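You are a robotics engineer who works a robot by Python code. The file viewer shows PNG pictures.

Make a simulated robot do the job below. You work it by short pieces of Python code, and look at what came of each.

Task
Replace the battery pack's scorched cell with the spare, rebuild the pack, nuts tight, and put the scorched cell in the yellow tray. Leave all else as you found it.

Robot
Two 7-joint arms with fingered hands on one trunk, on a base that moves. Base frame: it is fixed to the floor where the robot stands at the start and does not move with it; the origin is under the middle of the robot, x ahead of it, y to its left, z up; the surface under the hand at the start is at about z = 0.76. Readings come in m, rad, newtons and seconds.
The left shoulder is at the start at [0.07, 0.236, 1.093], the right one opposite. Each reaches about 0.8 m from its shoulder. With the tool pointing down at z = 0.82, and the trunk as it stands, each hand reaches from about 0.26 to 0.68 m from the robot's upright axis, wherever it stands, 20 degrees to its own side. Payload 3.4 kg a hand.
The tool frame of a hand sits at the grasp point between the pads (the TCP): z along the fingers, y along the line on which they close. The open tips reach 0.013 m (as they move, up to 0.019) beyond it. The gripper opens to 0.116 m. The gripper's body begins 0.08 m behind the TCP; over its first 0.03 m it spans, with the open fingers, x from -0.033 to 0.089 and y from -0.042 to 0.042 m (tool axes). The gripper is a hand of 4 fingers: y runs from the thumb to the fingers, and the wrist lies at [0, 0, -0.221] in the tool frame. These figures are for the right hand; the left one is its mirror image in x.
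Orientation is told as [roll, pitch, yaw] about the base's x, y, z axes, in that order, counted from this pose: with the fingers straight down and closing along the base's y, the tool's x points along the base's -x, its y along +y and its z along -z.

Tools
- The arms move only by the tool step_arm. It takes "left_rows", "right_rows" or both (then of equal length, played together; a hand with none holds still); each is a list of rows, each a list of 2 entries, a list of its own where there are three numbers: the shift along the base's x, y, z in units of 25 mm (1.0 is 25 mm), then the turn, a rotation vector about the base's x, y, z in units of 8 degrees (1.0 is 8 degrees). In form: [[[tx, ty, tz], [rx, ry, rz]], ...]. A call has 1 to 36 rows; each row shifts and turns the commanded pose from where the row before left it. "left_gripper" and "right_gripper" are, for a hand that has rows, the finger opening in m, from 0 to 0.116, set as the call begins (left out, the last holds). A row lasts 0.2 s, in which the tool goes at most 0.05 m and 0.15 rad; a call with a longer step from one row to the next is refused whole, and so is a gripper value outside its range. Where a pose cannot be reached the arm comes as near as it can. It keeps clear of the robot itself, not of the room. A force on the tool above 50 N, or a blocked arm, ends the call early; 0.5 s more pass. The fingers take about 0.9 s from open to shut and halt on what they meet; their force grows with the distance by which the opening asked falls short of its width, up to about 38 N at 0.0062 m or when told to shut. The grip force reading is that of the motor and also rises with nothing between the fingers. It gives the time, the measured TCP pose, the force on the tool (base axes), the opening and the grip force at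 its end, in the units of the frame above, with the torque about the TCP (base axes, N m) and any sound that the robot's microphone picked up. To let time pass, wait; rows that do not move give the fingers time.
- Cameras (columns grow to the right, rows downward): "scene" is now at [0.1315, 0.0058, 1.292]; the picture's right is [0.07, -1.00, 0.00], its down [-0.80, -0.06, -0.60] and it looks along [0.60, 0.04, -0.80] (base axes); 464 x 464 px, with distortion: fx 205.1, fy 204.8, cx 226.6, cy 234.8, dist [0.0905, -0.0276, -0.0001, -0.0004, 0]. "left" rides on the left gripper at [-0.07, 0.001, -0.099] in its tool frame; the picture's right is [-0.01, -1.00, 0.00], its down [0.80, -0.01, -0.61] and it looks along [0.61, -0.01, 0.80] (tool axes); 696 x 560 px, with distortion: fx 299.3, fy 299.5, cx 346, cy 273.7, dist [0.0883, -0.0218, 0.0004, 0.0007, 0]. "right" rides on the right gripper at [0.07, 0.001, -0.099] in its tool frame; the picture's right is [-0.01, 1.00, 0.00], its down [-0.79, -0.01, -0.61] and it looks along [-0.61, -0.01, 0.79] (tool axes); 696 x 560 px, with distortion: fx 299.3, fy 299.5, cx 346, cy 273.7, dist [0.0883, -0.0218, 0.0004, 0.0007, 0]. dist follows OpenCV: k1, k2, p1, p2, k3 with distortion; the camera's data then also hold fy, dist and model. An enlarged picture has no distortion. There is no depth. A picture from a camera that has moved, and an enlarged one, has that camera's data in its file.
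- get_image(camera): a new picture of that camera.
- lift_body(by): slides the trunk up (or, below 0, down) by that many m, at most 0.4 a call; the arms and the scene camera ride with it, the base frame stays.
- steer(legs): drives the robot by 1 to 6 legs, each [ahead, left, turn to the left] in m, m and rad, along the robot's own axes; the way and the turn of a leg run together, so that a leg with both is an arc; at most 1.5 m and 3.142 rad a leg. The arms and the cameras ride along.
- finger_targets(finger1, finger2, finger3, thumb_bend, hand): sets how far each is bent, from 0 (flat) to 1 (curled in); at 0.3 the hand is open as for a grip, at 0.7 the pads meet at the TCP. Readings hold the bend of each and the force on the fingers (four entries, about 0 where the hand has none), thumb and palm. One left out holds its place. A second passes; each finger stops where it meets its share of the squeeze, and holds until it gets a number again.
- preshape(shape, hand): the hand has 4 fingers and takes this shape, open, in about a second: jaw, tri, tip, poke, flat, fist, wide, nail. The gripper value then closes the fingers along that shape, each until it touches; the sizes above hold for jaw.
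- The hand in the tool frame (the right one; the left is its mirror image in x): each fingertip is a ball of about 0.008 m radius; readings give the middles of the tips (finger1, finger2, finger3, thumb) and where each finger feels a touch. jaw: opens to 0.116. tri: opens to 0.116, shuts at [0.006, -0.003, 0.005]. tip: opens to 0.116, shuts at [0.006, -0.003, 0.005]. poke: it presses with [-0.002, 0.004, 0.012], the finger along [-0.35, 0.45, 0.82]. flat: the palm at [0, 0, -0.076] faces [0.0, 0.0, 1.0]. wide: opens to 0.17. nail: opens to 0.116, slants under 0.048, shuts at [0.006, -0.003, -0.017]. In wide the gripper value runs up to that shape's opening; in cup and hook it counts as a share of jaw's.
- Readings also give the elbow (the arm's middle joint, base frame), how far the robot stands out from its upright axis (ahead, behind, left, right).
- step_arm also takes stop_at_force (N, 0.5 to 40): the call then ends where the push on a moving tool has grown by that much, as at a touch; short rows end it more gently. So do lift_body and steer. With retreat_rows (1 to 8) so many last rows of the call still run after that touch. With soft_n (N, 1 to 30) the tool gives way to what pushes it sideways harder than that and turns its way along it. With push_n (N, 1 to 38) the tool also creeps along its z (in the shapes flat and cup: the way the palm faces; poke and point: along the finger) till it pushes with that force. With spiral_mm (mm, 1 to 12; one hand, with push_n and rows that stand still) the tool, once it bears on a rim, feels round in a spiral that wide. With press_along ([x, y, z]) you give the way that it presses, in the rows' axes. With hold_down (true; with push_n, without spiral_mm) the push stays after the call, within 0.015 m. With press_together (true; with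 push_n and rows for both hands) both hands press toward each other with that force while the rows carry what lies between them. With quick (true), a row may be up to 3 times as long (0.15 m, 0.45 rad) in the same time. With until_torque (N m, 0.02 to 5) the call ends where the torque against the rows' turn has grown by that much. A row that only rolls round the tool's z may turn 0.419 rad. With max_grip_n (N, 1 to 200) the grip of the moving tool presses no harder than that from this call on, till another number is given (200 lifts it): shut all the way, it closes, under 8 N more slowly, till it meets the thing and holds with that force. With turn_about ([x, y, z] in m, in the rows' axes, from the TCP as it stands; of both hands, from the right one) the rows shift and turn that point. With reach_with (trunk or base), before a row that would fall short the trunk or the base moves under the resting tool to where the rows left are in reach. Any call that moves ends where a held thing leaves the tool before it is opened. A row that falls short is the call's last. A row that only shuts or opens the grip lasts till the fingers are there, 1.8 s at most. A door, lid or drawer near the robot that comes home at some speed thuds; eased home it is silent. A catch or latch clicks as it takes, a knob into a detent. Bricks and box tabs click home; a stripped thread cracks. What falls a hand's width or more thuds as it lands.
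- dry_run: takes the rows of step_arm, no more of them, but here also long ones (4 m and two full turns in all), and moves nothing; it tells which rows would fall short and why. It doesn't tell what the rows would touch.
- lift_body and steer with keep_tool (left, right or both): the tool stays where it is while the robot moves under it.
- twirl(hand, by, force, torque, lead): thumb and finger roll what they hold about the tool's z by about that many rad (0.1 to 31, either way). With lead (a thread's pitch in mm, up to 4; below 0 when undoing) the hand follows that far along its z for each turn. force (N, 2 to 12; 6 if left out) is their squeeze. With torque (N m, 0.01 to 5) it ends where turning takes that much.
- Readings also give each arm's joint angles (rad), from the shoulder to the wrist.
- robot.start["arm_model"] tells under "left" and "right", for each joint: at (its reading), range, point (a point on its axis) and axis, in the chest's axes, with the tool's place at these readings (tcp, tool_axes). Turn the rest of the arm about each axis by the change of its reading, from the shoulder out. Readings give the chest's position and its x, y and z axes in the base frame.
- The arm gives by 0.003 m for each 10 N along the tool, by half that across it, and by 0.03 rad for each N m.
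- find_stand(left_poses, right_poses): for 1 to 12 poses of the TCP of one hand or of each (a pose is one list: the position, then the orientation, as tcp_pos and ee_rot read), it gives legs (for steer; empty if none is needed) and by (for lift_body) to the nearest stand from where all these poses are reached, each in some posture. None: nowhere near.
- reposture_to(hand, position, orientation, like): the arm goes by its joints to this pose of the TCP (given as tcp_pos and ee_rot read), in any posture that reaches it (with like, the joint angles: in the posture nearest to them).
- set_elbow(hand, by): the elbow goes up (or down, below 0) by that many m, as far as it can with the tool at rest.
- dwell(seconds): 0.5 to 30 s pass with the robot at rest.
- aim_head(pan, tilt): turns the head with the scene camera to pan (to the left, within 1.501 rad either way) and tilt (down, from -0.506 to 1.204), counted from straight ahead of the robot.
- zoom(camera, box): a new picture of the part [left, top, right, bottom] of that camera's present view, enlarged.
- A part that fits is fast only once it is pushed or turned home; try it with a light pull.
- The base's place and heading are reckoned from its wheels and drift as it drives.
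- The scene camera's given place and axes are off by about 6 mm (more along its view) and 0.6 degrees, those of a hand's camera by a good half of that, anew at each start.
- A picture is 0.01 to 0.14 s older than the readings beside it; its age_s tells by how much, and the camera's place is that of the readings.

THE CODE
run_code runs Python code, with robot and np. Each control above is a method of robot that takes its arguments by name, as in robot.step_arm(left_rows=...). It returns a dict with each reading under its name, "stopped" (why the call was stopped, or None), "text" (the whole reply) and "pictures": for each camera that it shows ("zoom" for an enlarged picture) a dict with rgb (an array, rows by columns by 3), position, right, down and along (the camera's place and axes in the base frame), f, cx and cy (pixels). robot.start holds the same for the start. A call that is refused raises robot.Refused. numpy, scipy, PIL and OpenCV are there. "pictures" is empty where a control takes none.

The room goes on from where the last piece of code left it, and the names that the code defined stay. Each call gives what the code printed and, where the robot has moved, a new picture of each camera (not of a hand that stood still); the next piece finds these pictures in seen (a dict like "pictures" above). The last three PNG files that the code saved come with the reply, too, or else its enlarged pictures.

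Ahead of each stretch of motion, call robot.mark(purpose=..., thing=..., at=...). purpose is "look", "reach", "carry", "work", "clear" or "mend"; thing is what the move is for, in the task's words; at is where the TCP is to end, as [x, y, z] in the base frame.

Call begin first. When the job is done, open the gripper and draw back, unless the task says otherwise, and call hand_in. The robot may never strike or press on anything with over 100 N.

Request:
begin()

```text
The code runs in /workdir/runs/start0.
clock: 0.0
left_tcp_pos: [0.4987, 0.2575, 0.9924]
left_ee_rot: [0.001, 0.002, 0.0]
left_wrist_force: [0.3, 0.2, -0.4]
left_moment: [-0.01, -0.02, 0.01]
left_opening: 0.116
left_grasp_force: 0.0
left_shape: jaw
left_bend: [0.3, 0.3, 0.3, 0.3]
left_finger forces: [0.1, 0.0, 0.2, 0.1, 0.0, 0.1]
left_fingertips: [[-0.0186, 0.0659, 0.0049], [0.0185, 0.0662, 0.0046], [0.0192, -0.0659, 0.0053], [-0.0183, -0.066, 0.0052]]
left_joint angles: [1.47, 0.831, -1.054, 1.599, -1.635, 2.011, -0.836]
left_elbow: [0.2744, 0.4226, 1.0853]
right_tcp_pos: [0.4681, -0.1462, 1.0099]
right_ee_rot: [0.001, 0.001, 0.0]
right_wrist_force: [0.0, -0.2, -0.6]
right_moment: [-0.01, 0.02, 0.01]
right_opening: 0.1158
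right_grasp_force: 0.1
right_shape: jaw
right_bend: [0.3, 0.3, 0.3, 0.3]
right_finger forces: [0.0, 0.0, 0.0, 0.0, 0.0, 0.0]
right_fingertips: [[0.0184, 0.0658, 0.0049], [-0.0199, 0.0665, 0.005], [-0.0193, -0.0661, 0.0055], [0.0192, -0.0659, 0.0053]]
right_joint angles: [1.557, 0.618, -1.119, 1.686, -1.532, 2.011, 2.646]
right_elbow: [0.3072, -0.3731, 1.1024]
trunk travel left (down, up): [-0.6, 0.34]
robot x, y, heading: [0.0006, -0.0, -0.0]
stands out: [0.596, 0.263, 0.497, 0.447]
chest position: [0.003, 0.0009, 1.0933]
chest axes: [[1.0, 0.0, -0.0031], [0.0, 1.0, -0.0004], [0.0031, 0.0004, 1.0]]
head pan, tilt: [0.068, 0.925]
at 0 s; pictures: scene, right, left
```

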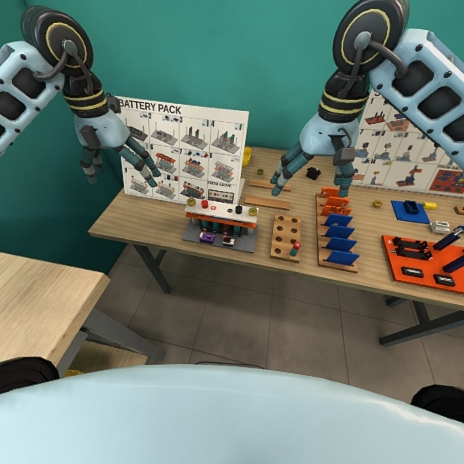

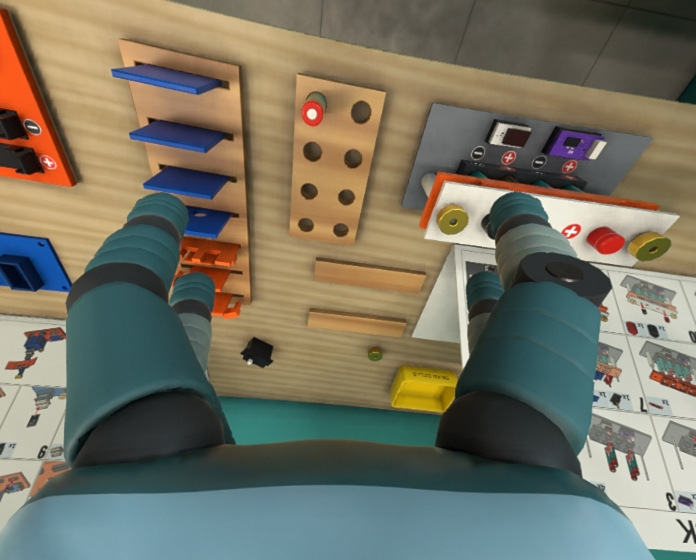

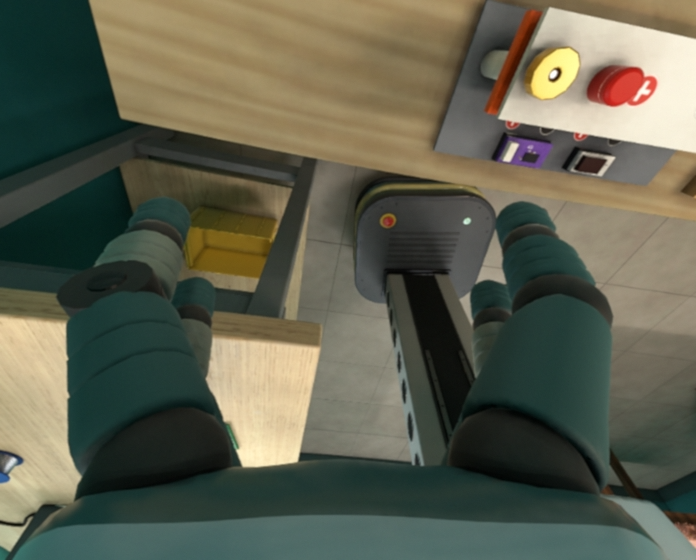

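```python
from PIL import Image
import cv2
print(robot.start.keys())
for k,v in robot.start['pictures'].items():
    print(k,{a:(b if a!='rgb' else b.shape) for a,b in v.items()})
def save(p,name):
    Image.fromarray(p['rgb']).save(name)
def Z(cam,box,name):
    r=robot.zoom(camera=cam,box=box); p=r['pictures']['zoom']; save(p,name); return p
z1=Z('scene',[110,85,260,235],'a.png')
z2=Z('scene',[175,180,270,275],'b.png')
z3=Z('scene',[230,135,370,275],'c.png')
print({a:(b if a!='rgb' else b.shape) for a,b in z1.items()})
```

```text
dict_keys(['stopped', 'text', 'clock', 'left_tcp_pos', 'left_ee_rot', 'left_wrist_force', 'left_moment', 'left_opening', 'left_grasp_force', 'left_shape', 'left_bend', 'left_finger forces', 'left_fingertips', 'left_joint angles', 'left_elbow', 'right_tcp_pos', 'right_ee_rot', 'right_wrist_force', 'right_moment', 'right_opening', 'right_grasp_force', 'right_shape', 'right_bend', 'right_finger forces', 'right_fingertips', 'right_joint angles', 'right_elbow', 'trunk travel left (down, up)', 'robot x, y, heading', 'stands out', 'chest position', 'chest axes', 'head pan, tilt', 'pictures', 'arm_model'])
scene {'position': array([0.1315, 0.0058, 1.292 ]), 'right': array([ 6.880e-02, -9.976e-01,  1.000e-04]), 'down': array([-0.7984, -0.0551, -0.5995]), 'along': array([ 0.5981,  0.0411, -0.8004]), 'f': 205.1, 'cx': 226.6, 'cy': 234.8, 'fy': 204.8, 'dist': array([ 0.0905, -0.0276, -0.0001, -0.0004,  0.    ]), 'model': 'radial', 'age_s': 0.039, 'rgb': (464, 464, 3)}
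right {'position': array([ 0.3958, -0.146 ,  1.1085]), 'right': array([ 9.e-03,  1.e+00, -1.e-04]), 'down': array([ 0.7954, -0.0071,  0.606 ]), 'along': array([ 0.606 , -0.0055, -0.7954]), 'f': 299.3, 'cx': 346.0, 'cy': 273.7, 'fy': 299.5, 'dist': array([ 0.0883, -0.0218,  0.0004,  0.0007,  0.    ]), 'model': 'radial', 'age_s': 0.039, 'rgb': (560, 696, 3)}
left {'position': array([0.5699, 0.26  , 1.0906]), 'right': array([ 0.0089, -1.    ,  0.0018]), 'down': array([-0.7939, -0.0059,  0.608 ]), 'along': array([-0.6079, -0.0068, -0.7939]), 'f': 299.3, 'cx': 346.0, 'cy': 273.7, 'fy': 299.5, 'dist': array([ 0.0883, -0.0218,  0.0004,  0.0007,  0.    ]), 'model': 'radial', 'age_s': 0.045, 'rgb': (560, 696, 3)}
{'position': array([0.1315, 0.0058, 1.292 ]), 'right': array([ 6.880e-02, -9.976e-01,  1.000e-04]), 'down': array([-0.7984, -0.0551, -0.5995]), 'along': array([ 0.5981,  0.0411, -0.8004]), 'f': 647.4, 'cx': 358.6, 'cy': 459.3, 'age_s': 0.039, 'rgb': (464, 464, 3)}
at 0 s; pictures: a.png, b.png, c.png
```

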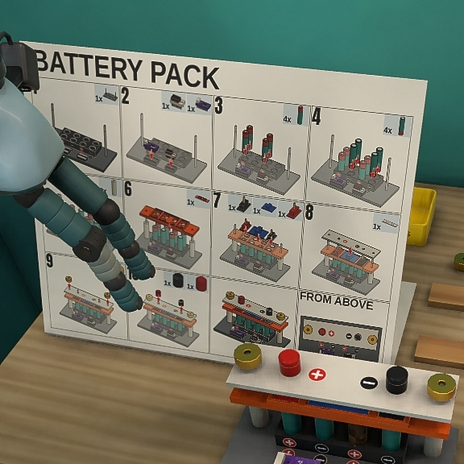

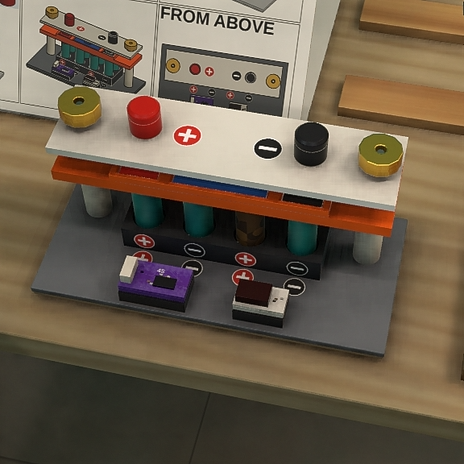

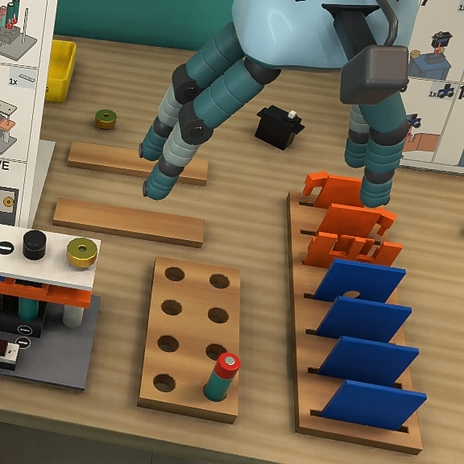

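```python
def ZZ(cam,box,name,s=2):
    r=robot.zoom(camera=cam,box=box); p=r['pictures']['zoom']
    im=Image.fromarray(p['rgb']); im=im.resize((im.width*s,im.height*s),Image.LANCZOS); im.save(name); return p
ZZ('scene',[120,105,197,182],'a.png')
ZZ('scene',[175,105,252,182],'b.png')
ZZ('scene',[160,140,237,217],'c.png')
```

```text
at 0 s; pictures: a.png, b.png, c.png
```

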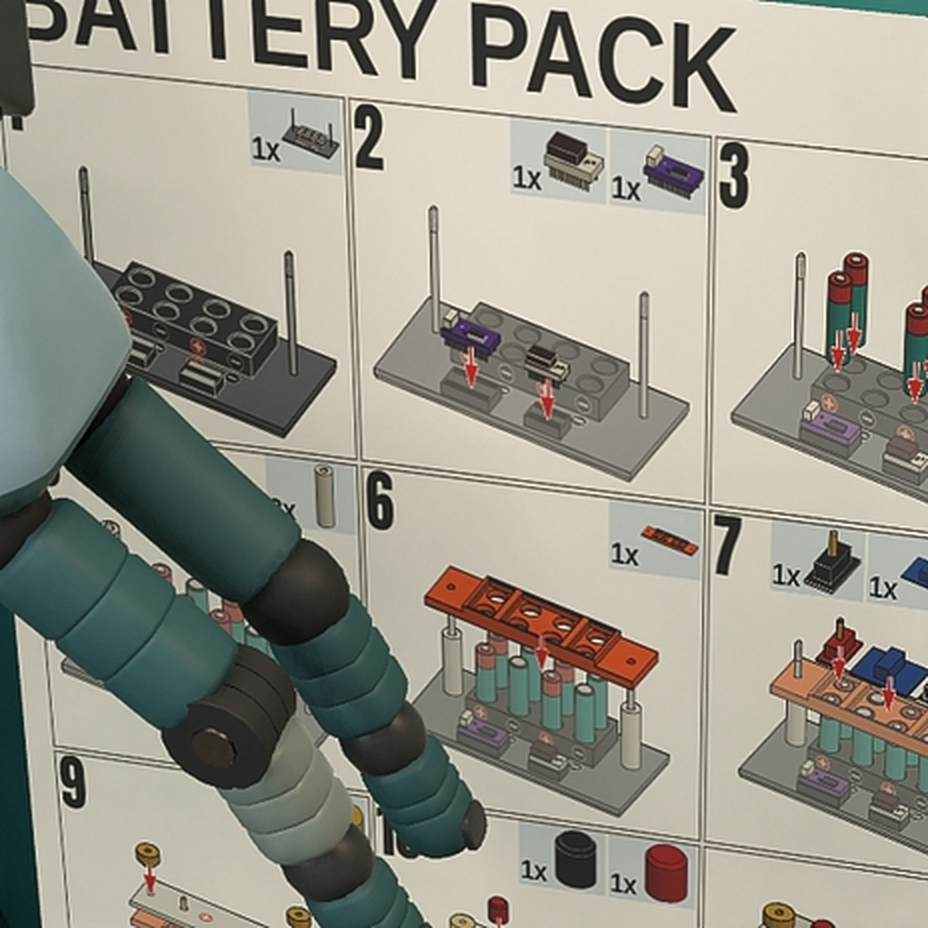

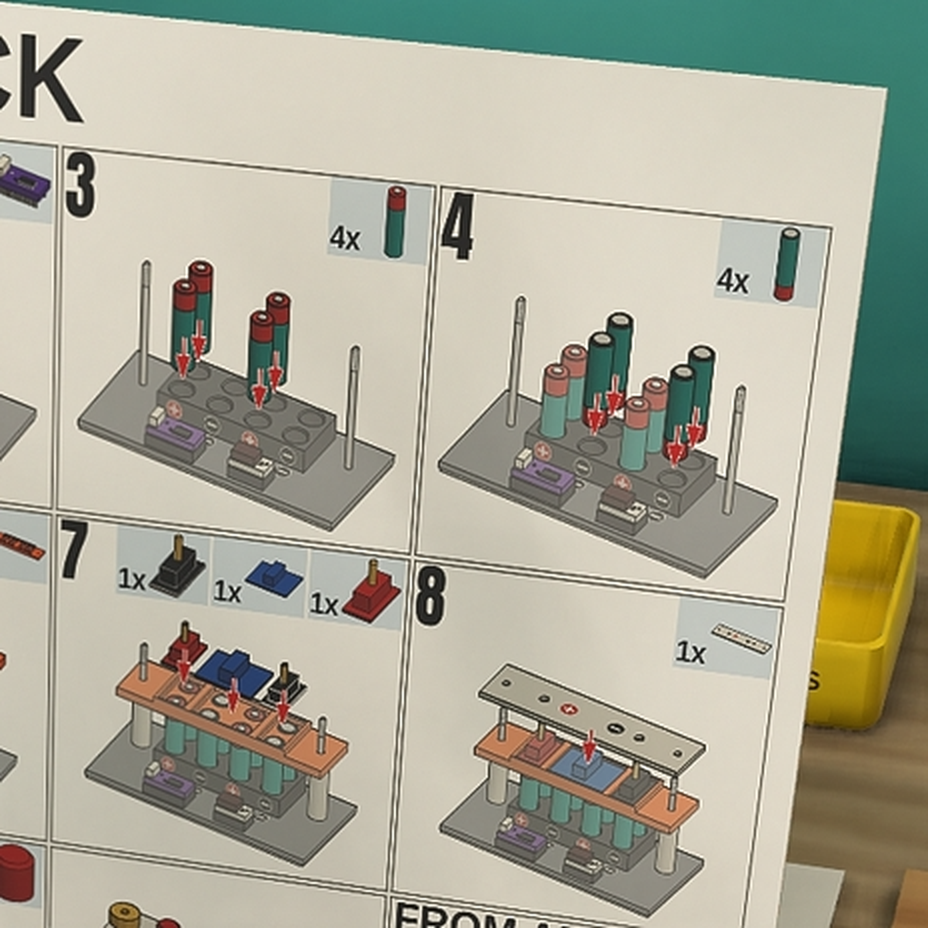

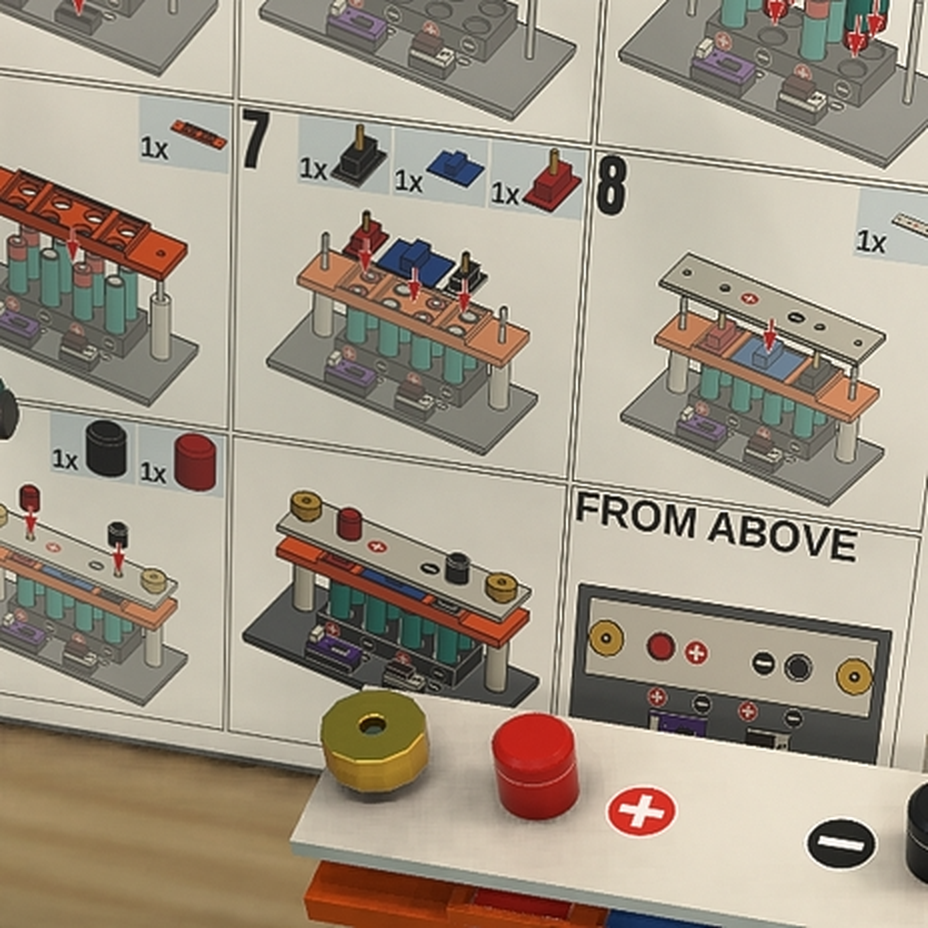

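```python
P={}
P['s_pack']=ZZ('scene',[180,187,262,269],'a.png')
P['r_pack']=ZZ('right',[395,50,695,350],'b.png',1)
P['l_pack']=ZZ('left',[430,0,696,214],'c.png',1)
for k,p in P.items(): print(k,{a:(b if a!='rgb' else b.shape) for a,b in p.items()})
```

```text
s_pack {'position': array([0.1315, 0.0058, 1.292 ]), 'right': array([ 6.880e-02, -9.976e-01,  1.000e-04]), 'down': array([-0.7984, -0.0551, -0.5995]), 'along': array([ 0.5981,  0.0411, -0.8004]), 'f': 1163.9, 'cx': 263.2, 'cy': 270.1, 'age_s': 0.039, 'rgb': (464, 464, 3)}
r_pack {'position': array([ 0.3958, -0.146 ,  1.1085]), 'right': array([ 9.e-03,  1.e+00, -1.e-04]), 'down': array([ 0.7954, -0.0071,  0.606 ]), 'along': array([ 0.606 , -0.0055, -0.7954]), 'f': 579.1, 'cx': 41.6, 'cy': 415.5, 'age_s': 0.039, 'rgb': (562, 696, 3)}
l_pack {'position': array([0.5699, 0.26  , 1.0906]), 'right': array([ 0.0089, -1.    ,  0.0018]), 'down': array([-0.7939, -0.0059,  0.608 ]), 'along': array([-0.6079, -0.0068, -0.7939]), 'f': 827.5, 'cx': -210.8, 'cy': 715.4, 'age_s': 0.045, 'rgb': (562, 696, 3)}
at 0 s; pictures: a.png, b.png, c.png
```

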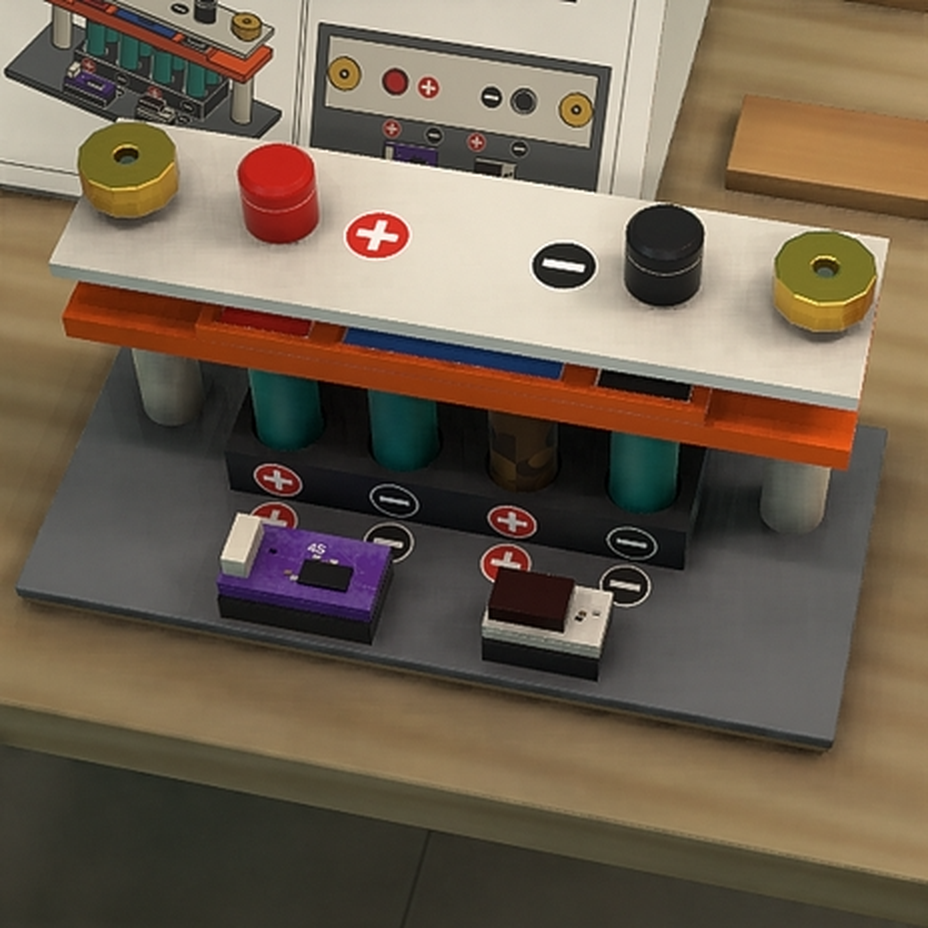

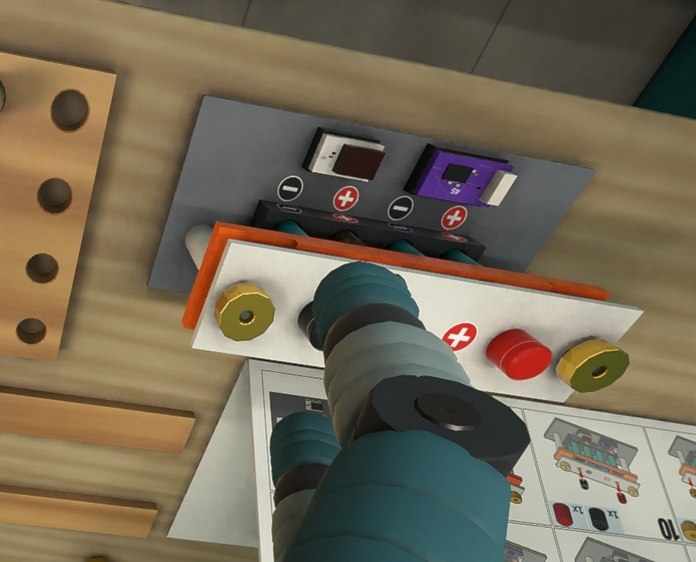

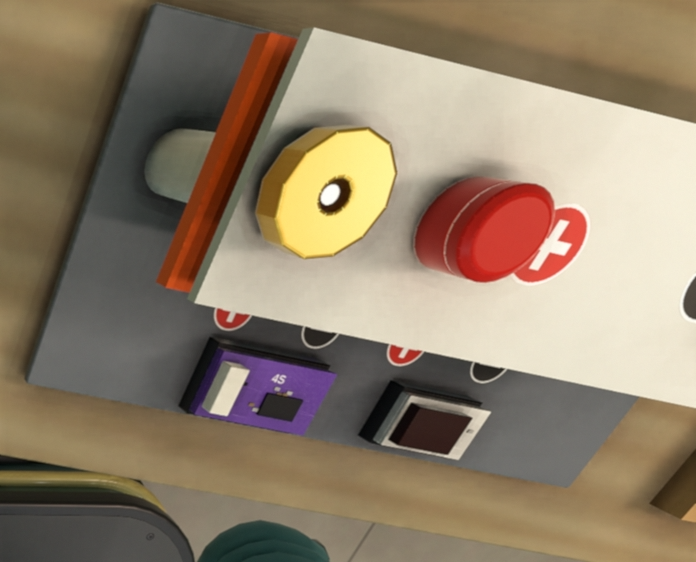

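```python
P['r_tray']=ZZ('right',[270,220,500,450],'a.png',1)
P['r_rack']=ZZ('right',[230,50,440,260],'b.png',1)
P['s_far']=ZZ('scene',[230,135,320,225],'c.png',2)
```

```text
at 0 s; pictures: a.png, b.png, c.png
```

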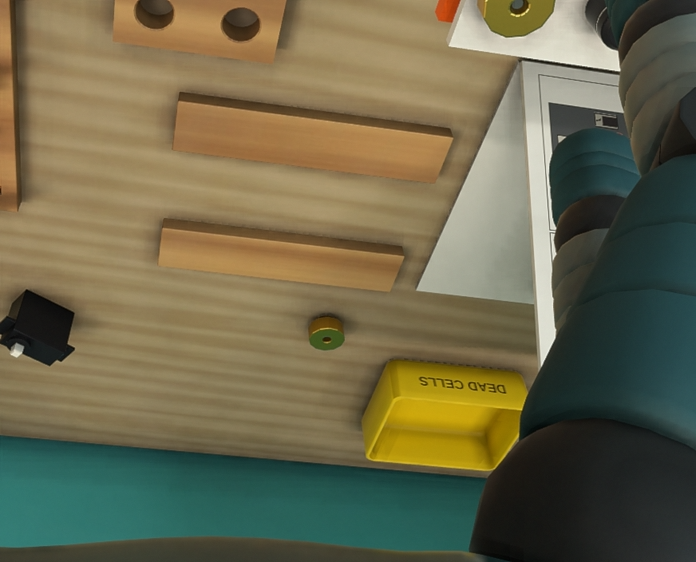

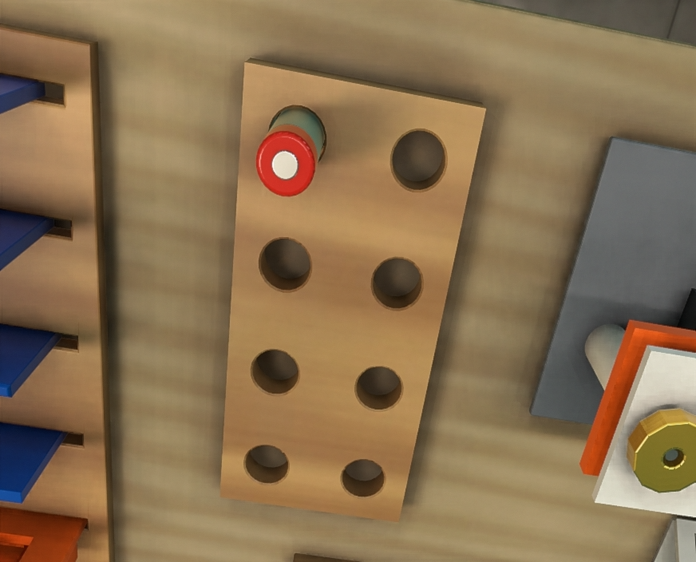

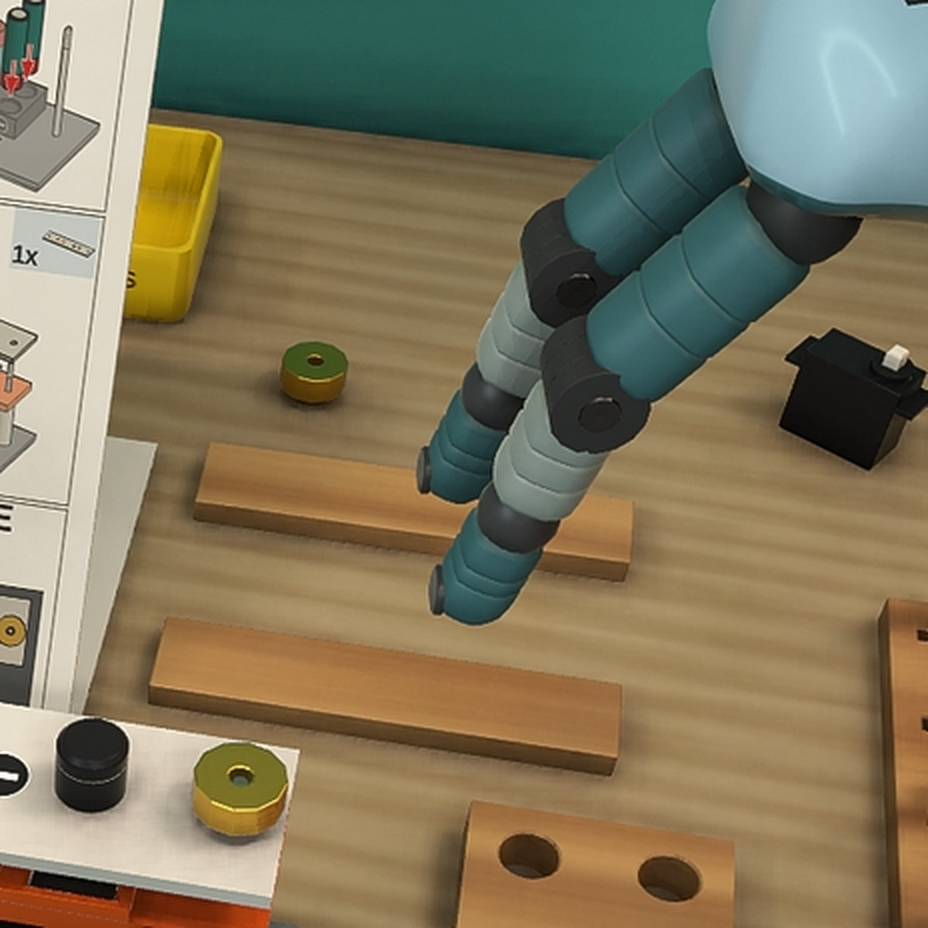

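```python
def ray(p,uv,s=1):
    u=(uv[0]+0.5)/s-0.5; v=(uv[1]+0.5)/s-0.5
    if 'dist' in p:
        K=np.array([[p['f'],0,p['cx']],[0,p.get('fy',p['f']),p['cy']],[0,0,1]])
        x,y=cv2.undistortPoints(np.array([[[u,v]]],float),K,np.array(p['dist'],float))[0,0]
    else:
        x=(u-p['cx'])/p['f']; y=(v-p['cy'])/p['f']
    d=np.array(p['along'])+x*np.array(p['right'])+y*np.array(p['down'])
    return np.array(p['position'],float),d/np.linalg.norm(d)
def tri(rays):
    A=np.zeros((3,3));b=np.zeros(3)
    for o,d in rays:
        M=np.eye(3)-np.outer(d,d);A+=M;b+=M@o
    X=np.linalg.solve(A,b)
    return X,[float(np.linalg.norm(np.cross(X-o,d))) for o,d in rays]
def onz(r,z):
    o,d=r; return o+d*(z-o[2])/d[2]
def proj(p,X):
    d=np.array(X)-p['position']; x=d@p['right']/(d@p['along']); y=d@p['down']/(d@p['along'])
    if 'dist' in p:
        k1,k2,p1,p2,k3=p['dist']; r2=x*x+y*y; k=1+k1*r2+k2*r2*r2
        x,y=x*k+2*p1*x*y+p2*(r2+2*x*x), y*k+p1*(r2+2*y*y)+2*p2*x*y
    return np.array([p['cx']+p['f']*x,p['cy']+p.get('fy',p['f'])*y])
np.set_printoptions(precision=4,suppress=True,linewidth=160)
obs={
'nutL':dict(s=(126,154),r=(599,372),l=(335,195)),
'nutR':dict(s=(825,266),r=(245,315)),
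'capR':dict(s=(276,168),r=(526,360),l=(505,232)),
'plus':dict(s=(377,236),r=(460,337),l=(552,244)),
'covFL':dict(s=(50,263),r=(644,310),l=(195,302)),
'covFR':dict(s=(859,397),r=(229,239)),
'covBR':dict(s=(889,239),r=(191,347)),
'covBL':dict(r=(566,402),l=(314,28)),
'baseFL':dict(s=(17,591),r=(595,169),l=(27,382)),
'baseFR':dict(s=(833,741),r=(204,95),l=(571,486)),
'baseBR':dict(s=(886,430),r=(148,287)),
'orFR':dict(s=(853,440),r=(216,221)),
'orFL':dict(s=(63,316),r=(608,291),l=(166,288)),
}
for k,o in obs.items():
    rs=[ray(P[c+'_pack'],uv,2 if c=='s' else 1) for c,uv in o.items()]
    X,e=tri(rs); print(k,X,np.round(e,4))
for k,(a,b) in {'s1 FL':((149,681),(452,137)),'s1 FR':((613,759),(177,100)),'s1 BL':((165,619),(436,182)),'s1 BR':((622,686),(173,149)),'s2 FL':((195,505),(404,254)),'s2 BL':((209,443),(391,291)),'s2 BR':((634,503),(159,266)),'nut':((315,360),(326,340))}.items():
    print(k,tri([ray(P['s_far'],a,2),ray(P['r_tray'],b)]))
print('spare',tri([ray(z3,(229,362)),ray(P['r_rack'],(285,164))]))
print('rack FR',tri([ray(z3,(238,415)),ray(P['r_rack'],(245,62))]))
print('rack FL',tri([ray(z3,(138,399)),ray(P['r_rack'],(485,107))]))
print('rack BL',tri([ray(z3,(156,257)),ray(P['r_rack'],(401,521))]))
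print('tray BR',tri([ray(P['s_far'],(220,133),2),ray(P['r_tray'],(366,458))]))
print('tray FR',tri([ray(P['s_far'],(195,256),2),ray(P['r_tray'],(394,398))]))
print(robot.start['arm_model'])
```

```text
nutL [0.5551 0.1346 0.8706] [0.0069 0.0064 0.0046]
nutR [ 0.5311 -0.0455  0.8654] [0.0089 0.0089]
capR [0.5481 0.094  0.873 ] [0.0086 0.0076 0.0043]
plus [0.5435 0.0687 0.8568] [0.0076 0.0068 0.004 ]
covFL [0.5296 0.1526 0.8557] [0.0067 0.0062 0.0043]
covFR [ 0.4977 -0.0558  0.8557] [0.0095 0.0095]
covBR [ 0.5579 -0.0639  0.8491] [0.0087 0.0087]
covBL [0.5828 0.1411 0.8506] [0.0026 0.0026]
baseFL [0.4862 0.1679 0.7712] [0.0066 0.0065 0.0047]
baseFR [ 0.4487 -0.0558  0.7757] [0.009  0.0084 0.005 ]
baseBR [ 0.5593 -0.074   0.7712] [0.0089 0.0089]
orFR [ 0.4954 -0.0573  0.8409] [0.0109 0.0109]
orFL [0.5296 0.1521 0.8348] [0.0075 0.007  0.0048]
s1 FL (array([ 0.6782, -0.0249,  0.7561]), [0.00917145355831996, 0.009171453558319949])
s1 FR (array([ 0.6355, -0.1819,  0.7743]), [0.010989823224758362, 0.010989823224758222])
s1 BL (array([ 0.717 , -0.0293,  0.7513]), [0.007854343768142414, 0.007854343768142199])
s1 BR (array([ 0.6714, -0.188 ,  0.7727]), [0.010317042078487418, 0.010317042078487522])
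s2 FL (array([ 0.7954, -0.04  ,  0.7396]), [0.007585223539111253, 0.007585223539110979])
s2 BL (array([ 0.8381, -0.045 ,  0.7365]), [0.00712918622211867, 0.007129186222118545])
s2 BR (array([ 0.8124, -0.2148,  0.7352]), [0.009603673823252093, 0.009603673823252182])
nut (array([ 0.9103, -0.0903,  0.726 ]), [0.006965949890712501, 0.006965949890712655])
spare (array([ 0.445 , -0.1658,  0.8418]), [0.008181442093398645, 0.008181442093398682])
rack FR (array([ 0.4227, -0.1807,  0.8005]), [0.007442318835825725, 0.007442318835825642])
rack FL (array([ 0.439 , -0.1031,  0.7854]), [0.008506361216442692, 0.00850636121644264])
rack BL (array([ 0.6098, -0.1308,  0.7773]), [0.008945404648561807, 0.008945404648561825])
tray BR (array([ 1.0659, -0.0477,  0.7387]), [0.004482249967998301, 0.004482249967998458])
tray FR (array([ 0.945 , -0.036 ,  0.7541]), [0.003932770776898997, 0.003932770776898888])
{'left': {'at': [1.46887, 0.83025, -1.05418, 1.59837, -1.6352, 2.01132, -0.83531], 'range': [[-1.15192, 2.96706], [-0.40143, 2.56563], [-2.56563, 2.56563], [0.03491, 2.51327], [-2.86234, 2.86234], [-2.00713, 2.00713], [-3.00197, 3.00197]], 'point': [[0.0666, 0.1688, 0.0004], [0.0666, 0.2357, 0.0004], [0.1217, 0.2963, -0.0051], [0.2699, 0.4207, -0.0055], [0.3547, 0.3825, 0.0347], [0.4926, 0.2572, 0.1234], [0.4929, 0.2573, 0.0684]], 'axis': [[0.0, -1.0, -0.0004], [0.0986, -0.0004, 0.9951], [-0.6714, -0.7381, 0.0663], [0.277, -0.3329, -0.9013], [-0.6686, 0.6069, -0.4297], [0.6708, 0.7416, 0.0037], [-0.0051, -0.0004, 1.0]], 'slides': [False, False, False, False, False, False, False], 'tcp': [0.4938, 0.2573, -0.098], 'tool_axes': [[-1.0, -0.0001, -0.0051], [-0.0001, 1.0, 0.0004], [0.0051, 0.0004, -1.0]]}, 'right': {'at': [1.55596, 0.61785, -1.11928, 1.68634, -1.53153, 2.01114, 2.64505], 'range': [[-1.15192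, 2.96706], [-0.40143, 2.56563], [-2.56563, 2.56563], [0.03491, 2.51327], [-2.86234, 2.86234], [-2.00713, 2.00713], [-3.00197, 3.00197]], 'point': [[0.0666, -0.1696, 0.0002], [0.0666, -0.2365, 0.0002], [0.1335, -0.284, -0.0006], [0.3046, -0.3739, 0.0099], [0.3712, -0.3107, 0.0527], [0.4597, -0.1466, 0.1412], [0.46, -0.1466, 0.0862]], 'axis': [[0.0, -1.0, -0.0004], [-0.0117, 0.0004, -0.9999], [0.8151, -0.5792, -0.0097], [-0.2422, -0.356, 0.9025], [0.4287, 0.7952, 0.4288], [-0.8792, 0.4764, -0.0046], [0.0053, 0.0002, -1.0]], 'slides': [False, False, False, False, False, False, False], 'tcp': [0.4609, -0.1466, -0.0802], 'tool_axes': [[-1.0, 0.0001, -0.0053], [0.0001, 1.0, 0.0002], [0.0053, 0.0002, -1.0]]}}
at 0 s; pictures: none, as the robot has not moved
```

```python
from scipy.spatial.transform import Rotation as Rot
from PIL import ImageDraw
R0=np.diag([-1.,1,-1])
def Rtool(rpy): return Rot.from_euler('xyz',rpy).as_matrix()@R0
def tips(r,h):
    return np.array(r[h+'_tcp_pos'])+np.array(r[h+'_fingertips'])@Rtool(r[h+'_ee_rot']).T
S=robot.start
def overlay(p,pts,name,s=2,rad=0.008,col=(255,0,255)):
    im=Image.fromarray(p['rgb']); im=im.resize((im.width*s,im.height*s),Image.LANCZOS); d=ImageDraw.Draw(im)
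    for X in pts:
        uv=(proj(p,X)+0.5)*s-0.5; rr=rad*p['f']*s/((np.array(X)-p['position'])@p['along'])
        d.ellipse([uv[0]-rr,uv[1]-rr,uv[0]+rr,uv[1]+rr],outline=col); d.ellipse([uv[0]-1,uv[1]-1,uv[0]+1,uv[1]+1],fill=col)
    im.save(name)
P['s_rh']=robot.zoom(camera='scene',box=[265,130,360,225])['pictures']['zoom']
P['s_lh']=robot.zoom(camera='scene',box=[75,125,170,220])['pictures']['zoom']
overlay(P['s_rh'],tips(S,'right'),'a.png'); overlay(P['s_lh'],tips(S,'left'),'b.png')
overlay(S['pictures']['right'],tips(S,'right'),'c.png')
for h in ['left','right']:
    p=S['pictures'][h]; R=Rtool(S[h+'_ee_rot'])
    print(h,R.T@(p['position']-S[h+'_tcp_pos']),R.T@p['right'],R.T@p['down'],R.T@p['along'])
    print([ (proj(P['s_'+h[0]+'h'],X)+.5)*2-.5 for X in tips(S,h)])
```

```text
left [-0.071   0.0026 -0.0983] [-0.0089 -1.     -0.0028] [ 0.7951 -0.0053 -0.6064] [ 0.6063 -0.0076  0.7951]
[array([246.9385, 468.8028]), array([175.2589, 569.3933]), array([748.758 , 600.9572]), array([793.6514, 495.301 ])]
right [ 0.0724  0.0003 -0.0985] [-0.009   1.      0.0011] [-0.7948 -0.0065 -0.6068] [-0.6068 -0.0063  0.7948]
[array([161.9588, 643.1769]), array([143.1876, 520.9442]), array([772.5558, 553.2855]), array([822.7878, 679.017 ])]
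at 0 s; pictures: a.png, b.png, c.png
```

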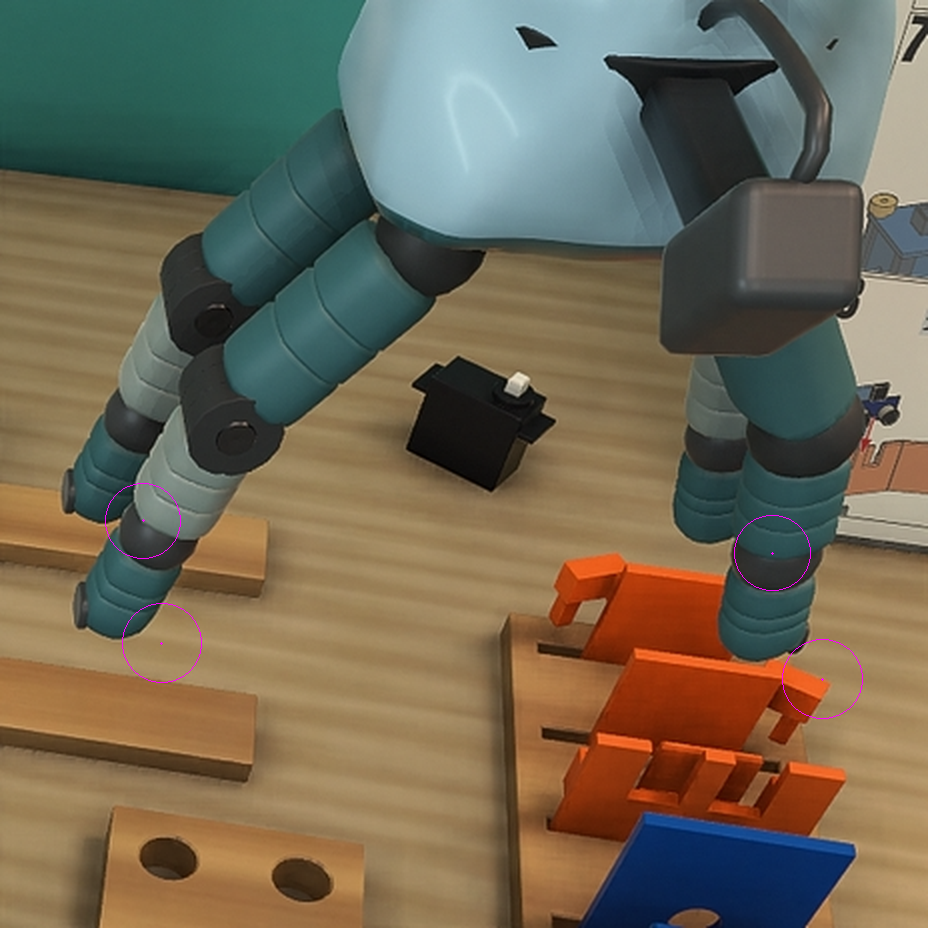

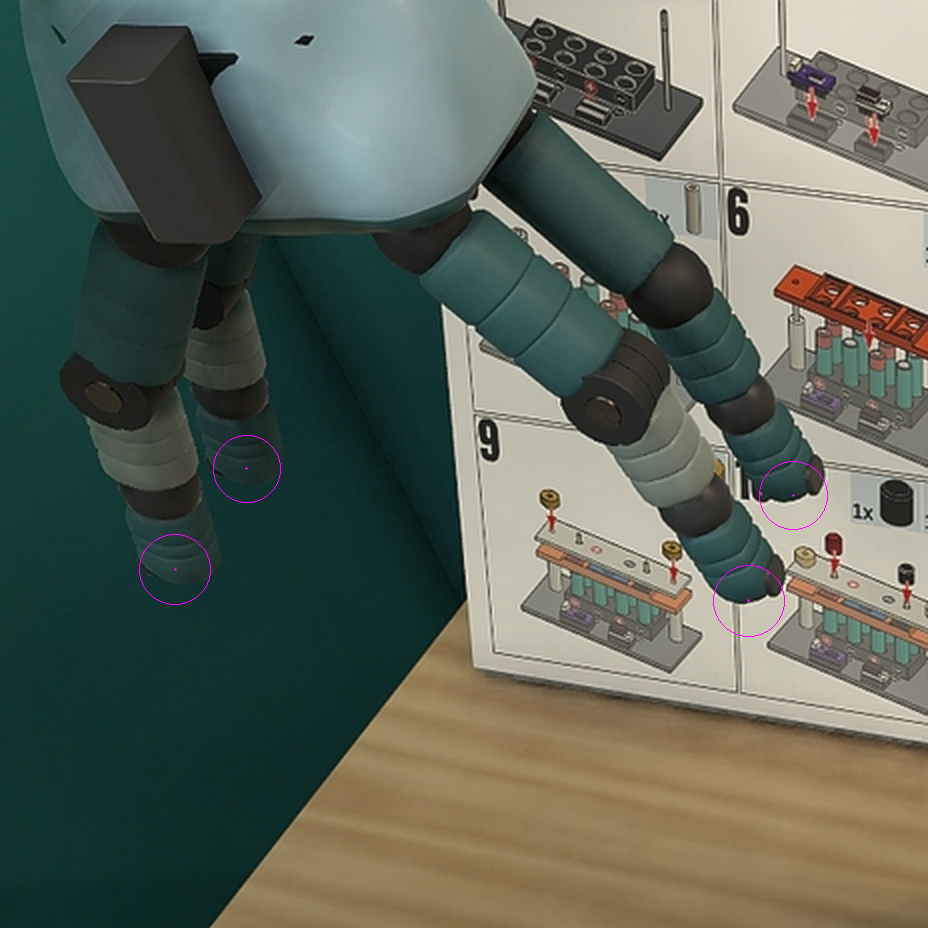

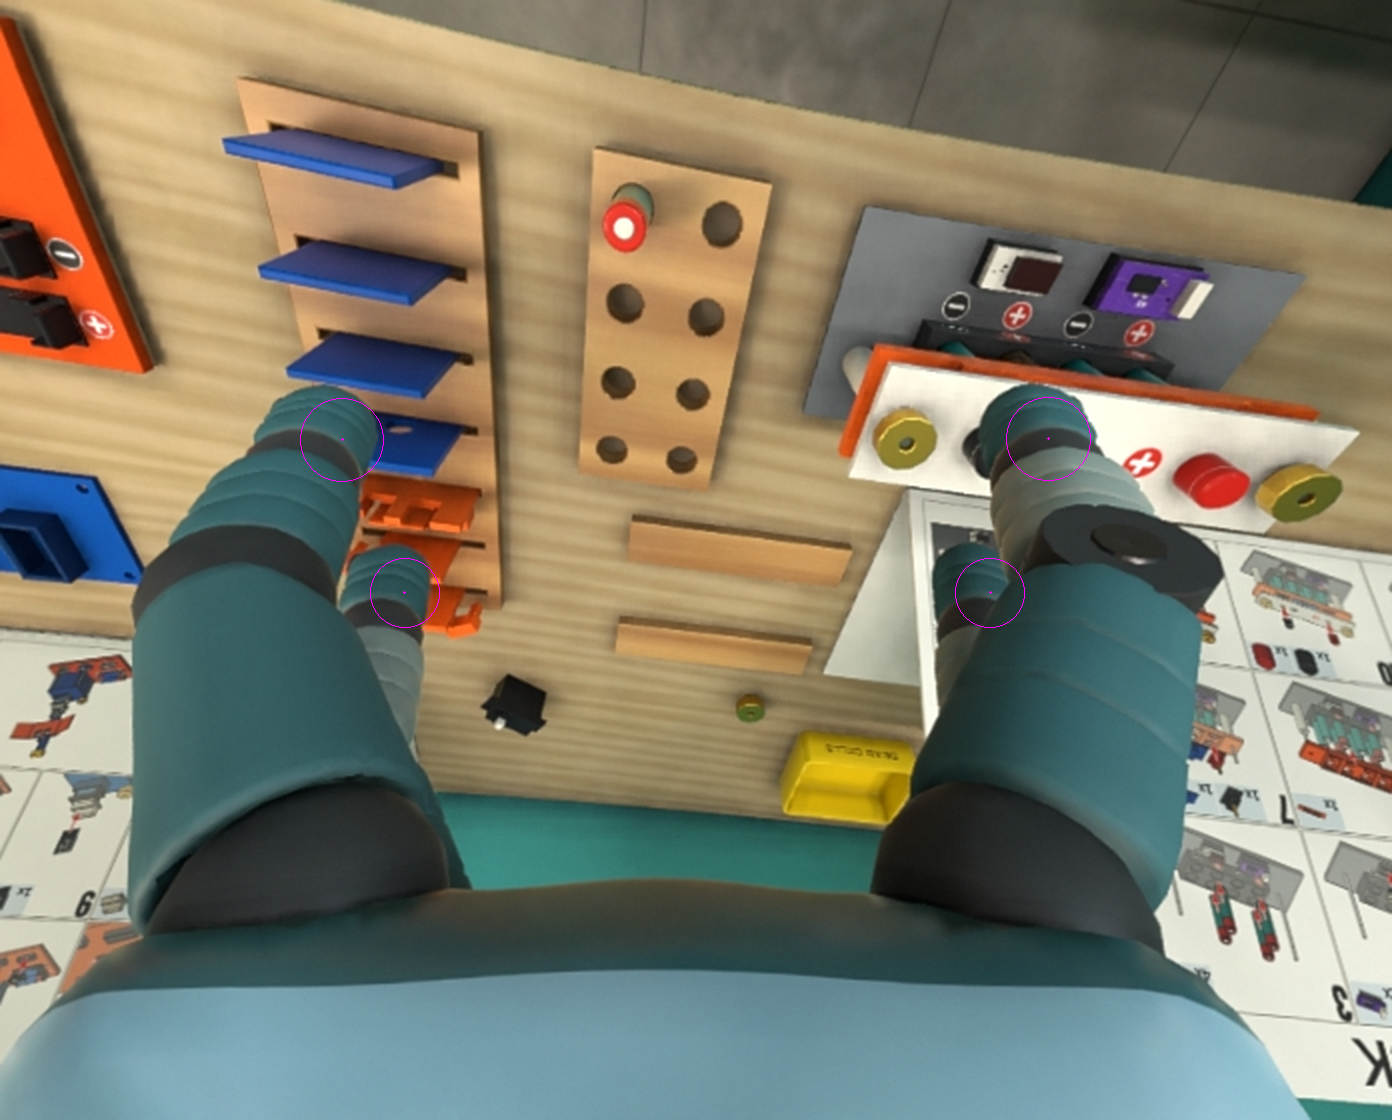

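```python
from scipy.optimize import least_squares
CAL={'scene':np.zeros(6),'left':np.zeros(6),'right':np.zeros(6)}
def corr(p,c):
    q=dict(p); M=np.array([p['right'],p['down'],p['along']]).T
    U,_,Vt=np.linalg.svd(M); M=U@Vt
    q['position']=np.array(p['position'])+M@c[:3]
    M2=M@Rot.from_rotvec(c[3:]).as_matrix()
    q['right'],q['down'],q['along']=M2.T
    return q
def px(uv,s): return (np.array(uv,float)+.5)/s-.5
OBS=[]  # (cam, pic, name or XYZ, uv, sigma px)
def add(cam,p,name,uv,s=1,sig=1.5): OBS.append((cam,{k:v for k,v in p.items() if k!='rgb'},name,px(uv,s),sig/s))
cn={'s':'scene','r':'right','l':'left'}
for k,o in obs.items():
    if k.startswith('or'): continue
    for c,uv in o.items(): add(cn[c],P[c+'_pack'],k,uv,2 if c=='s' else 1,2.0)
for k,(a,b) in {'s1FL':((149,681),(452,137)),'s1FR':((613,759),(177,100)),'s1BL':((165,619),(436,182)),'s1BR':((622,686),(173,149)),'s2FL':((195,505),(404,254)),'s2BL':((209,443),(391,291)),'s2BR':((634,503),(159,266)),'nut3':((315,360),(326,340))}.items():
    add('scene',P['s_far'],k,a,2,2.5); add('right',P['r_tray'],k,b,1,2.5)
for k,a,b in [('spare',(229,362),(285,164)),('rackFR',(238,415),(245,62)),('rackFL',(138,399),(485,107)),('rackBL',(156,257),(401,521)),('h1L',(164,383),(418,159)),('h2L',(168,344),(397,283)),('h3L',(171,308),(379,387)),('h4L',(174,274),(363,478)),('h4R',(219,281),(266,464)),('h3R',(218,316),(275,371))]:
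    add('scene',z3,k,a,1,1.5); add('right',P['r_rack'],k,b,1,2)
add('scene',P['s_far'],'trayBR',(220,133),2,4); add('right',P['r_tray'],'trayBR',(366,460),1,4)
for X,uv in zip(tips(S,'right'),[(118,600),(104,484),(712,503),(762,620)]): add('scene',P['s_rh'],X,uv,2,5)
for X,uv in zip(tips(S,'left'),[(246,450),(175,548),(742,566),(783,465)]): add('scene',P['s_lh'],X,uv,2,5)
for X,uv in zip(tips(S,'right'),[(1030,432),(973,585),(388,585),(322,432)]): add('right',S['pictures']['right'],X,uv,2,6)
LEVEL=[['nutL','nutR'],['plus','covFL','covFR','covBR','covBL'],['baseFL','baseFR','baseBR'],['s1FL','s1FR','s1BL','s1BR','s2FL','s2BL','s2BR'],['rackFR','rackFL','rackBL','h1L','h2L','h3L','h4L','h4R','h3R']]
PT={}
def BA(verbose=True,extra=None):
    names=sorted({o[2] for o in OBS if isinstance(o[2],str)})
    for n in names:
        if n not in PT:
            rs=[ray(corr(o[1],CAL[o[0]]),o[3]) for o in OBS if isinstance(o[2],str) and o[2]==n]
            PT[n]=tri(rs)[0] if len(rs)>1 else onz(rs[0],0.8)
    cams=['scene','left','right']
    x0=np.concatenate([CAL[c] for c in cams]+[PT[n] for n in names])
    def f(x):
        C={c:x[6*i:6*i+6] for i,c in enumerate(cams)}; X=dict(zip(names,x[18:].reshape(-1,3)))
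        r=[]; cache={}
        for cam,p,n,uv,sig in OBS:
            key=(cam,tuple(p['position']),p['f'],p['cx'],p['cy'])
            if key not in cache: cache[key]=corr(p,C[cam])
            r+=list((proj(cache[key],X[n] if isinstance(n,str) else n)-uv)/sig)
        for c in cams:
            k=1 if c=='scene' else .55
            r+=list(C[c][:3]/(0.006*k))+list(C[c][3:]/(0.0105*k))
        for g in LEVEL:
            g=[n for n in g if n in X]; zs=np.array([X[n][2] for n in g]); r+=list((zs-zs.mean())/0.0004)
        if extra: r+=list(extra(X))
        return np.array(r)
    s=least_squares(f,x0,loss='soft_l1',x_scale=0.001)
    for i,c in enumerate(cams): CAL[c]=s.x[6*i:6*i+6]
    for n,v in zip(names,s.x[18:].reshape(-1,3)): PT[n]=v
    if verbose:
        for c in cams: print(c,CAL[c][:3]*1000,np.degrees(CAL[c][3:]))
        for n in names: print(n,PT[n])
        res=s.fun[:2*len(OBS)].reshape(-1,2)
        print('rms',np.sqrt((res**2).mean()),[(o[0],o[2] if isinstance(o[2],str) else 'tip',np.round(e,1)) for o,e in zip(OBS,res) if np.abs(e).max()>2])
BA()
```

```text
scene [  3.7959   9.8114 -11.7562] [-0.1833  0.118   0.6675]
left [ 2.2616 -4.5039 -0.811 ] [ 0.0115 -0.1023 -0.2144]
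right [ 3.2415  1.7639 -0.5096] [-0.018   0.1212 -0.2142]
baseBR [ 0.5562 -0.0762  0.7661]
baseFL [0.4853 0.1681 0.7659]
baseFR [ 0.4479 -0.0585  0.7661]
capR [0.5485 0.0934 0.8697]
covBL [0.5846 0.1433 0.8525]
covBR [ 0.5495 -0.0667  0.8524]
covFL [0.5296 0.1521 0.8523]
covFR [ 0.4944 -0.0575  0.8525]
h1L [ 0.4534 -0.1287  0.7726]
h2L [ 0.4971 -0.136   0.7726]
h3L [ 0.5403 -0.1432  0.7726]
h3R [ 0.533  -0.187   0.7726]
h4L [ 0.5841 -0.1506  0.7726]
h4R [ 0.5769 -0.1944  0.7726]
nut3 [ 0.8466 -0.0929  0.7681]
nutL [0.5551 0.134  0.8673]
nutR [ 0.5245 -0.0481  0.8672]
plus [0.5438 0.0676 0.8525]
rackBL [ 0.607  -0.1334  0.7726]
rackFL [ 0.437  -0.1055  0.7726]
rackFR [ 0.4236 -0.1886  0.7726]
s1BL [ 0.6971 -0.034   0.7652]
s1BR [ 0.6714 -0.1926  0.7652]
s1FL [ 0.6647 -0.0287  0.7652]
s1FR [ 0.6362 -0.1859  0.7652]
s2BL [ 0.7966 -0.0507  0.7652]
s2BR [ 0.7699 -0.2091  0.7652]
s2FL [ 0.76   -0.0453  0.7652]
spare [ 0.4465 -0.1722  0.8205]
trayBR [ 0.9746 -0.0551  0.7879]
rms 0.4270829803858052 []
at 0 s; pictures: none, as the robot has not moved
```

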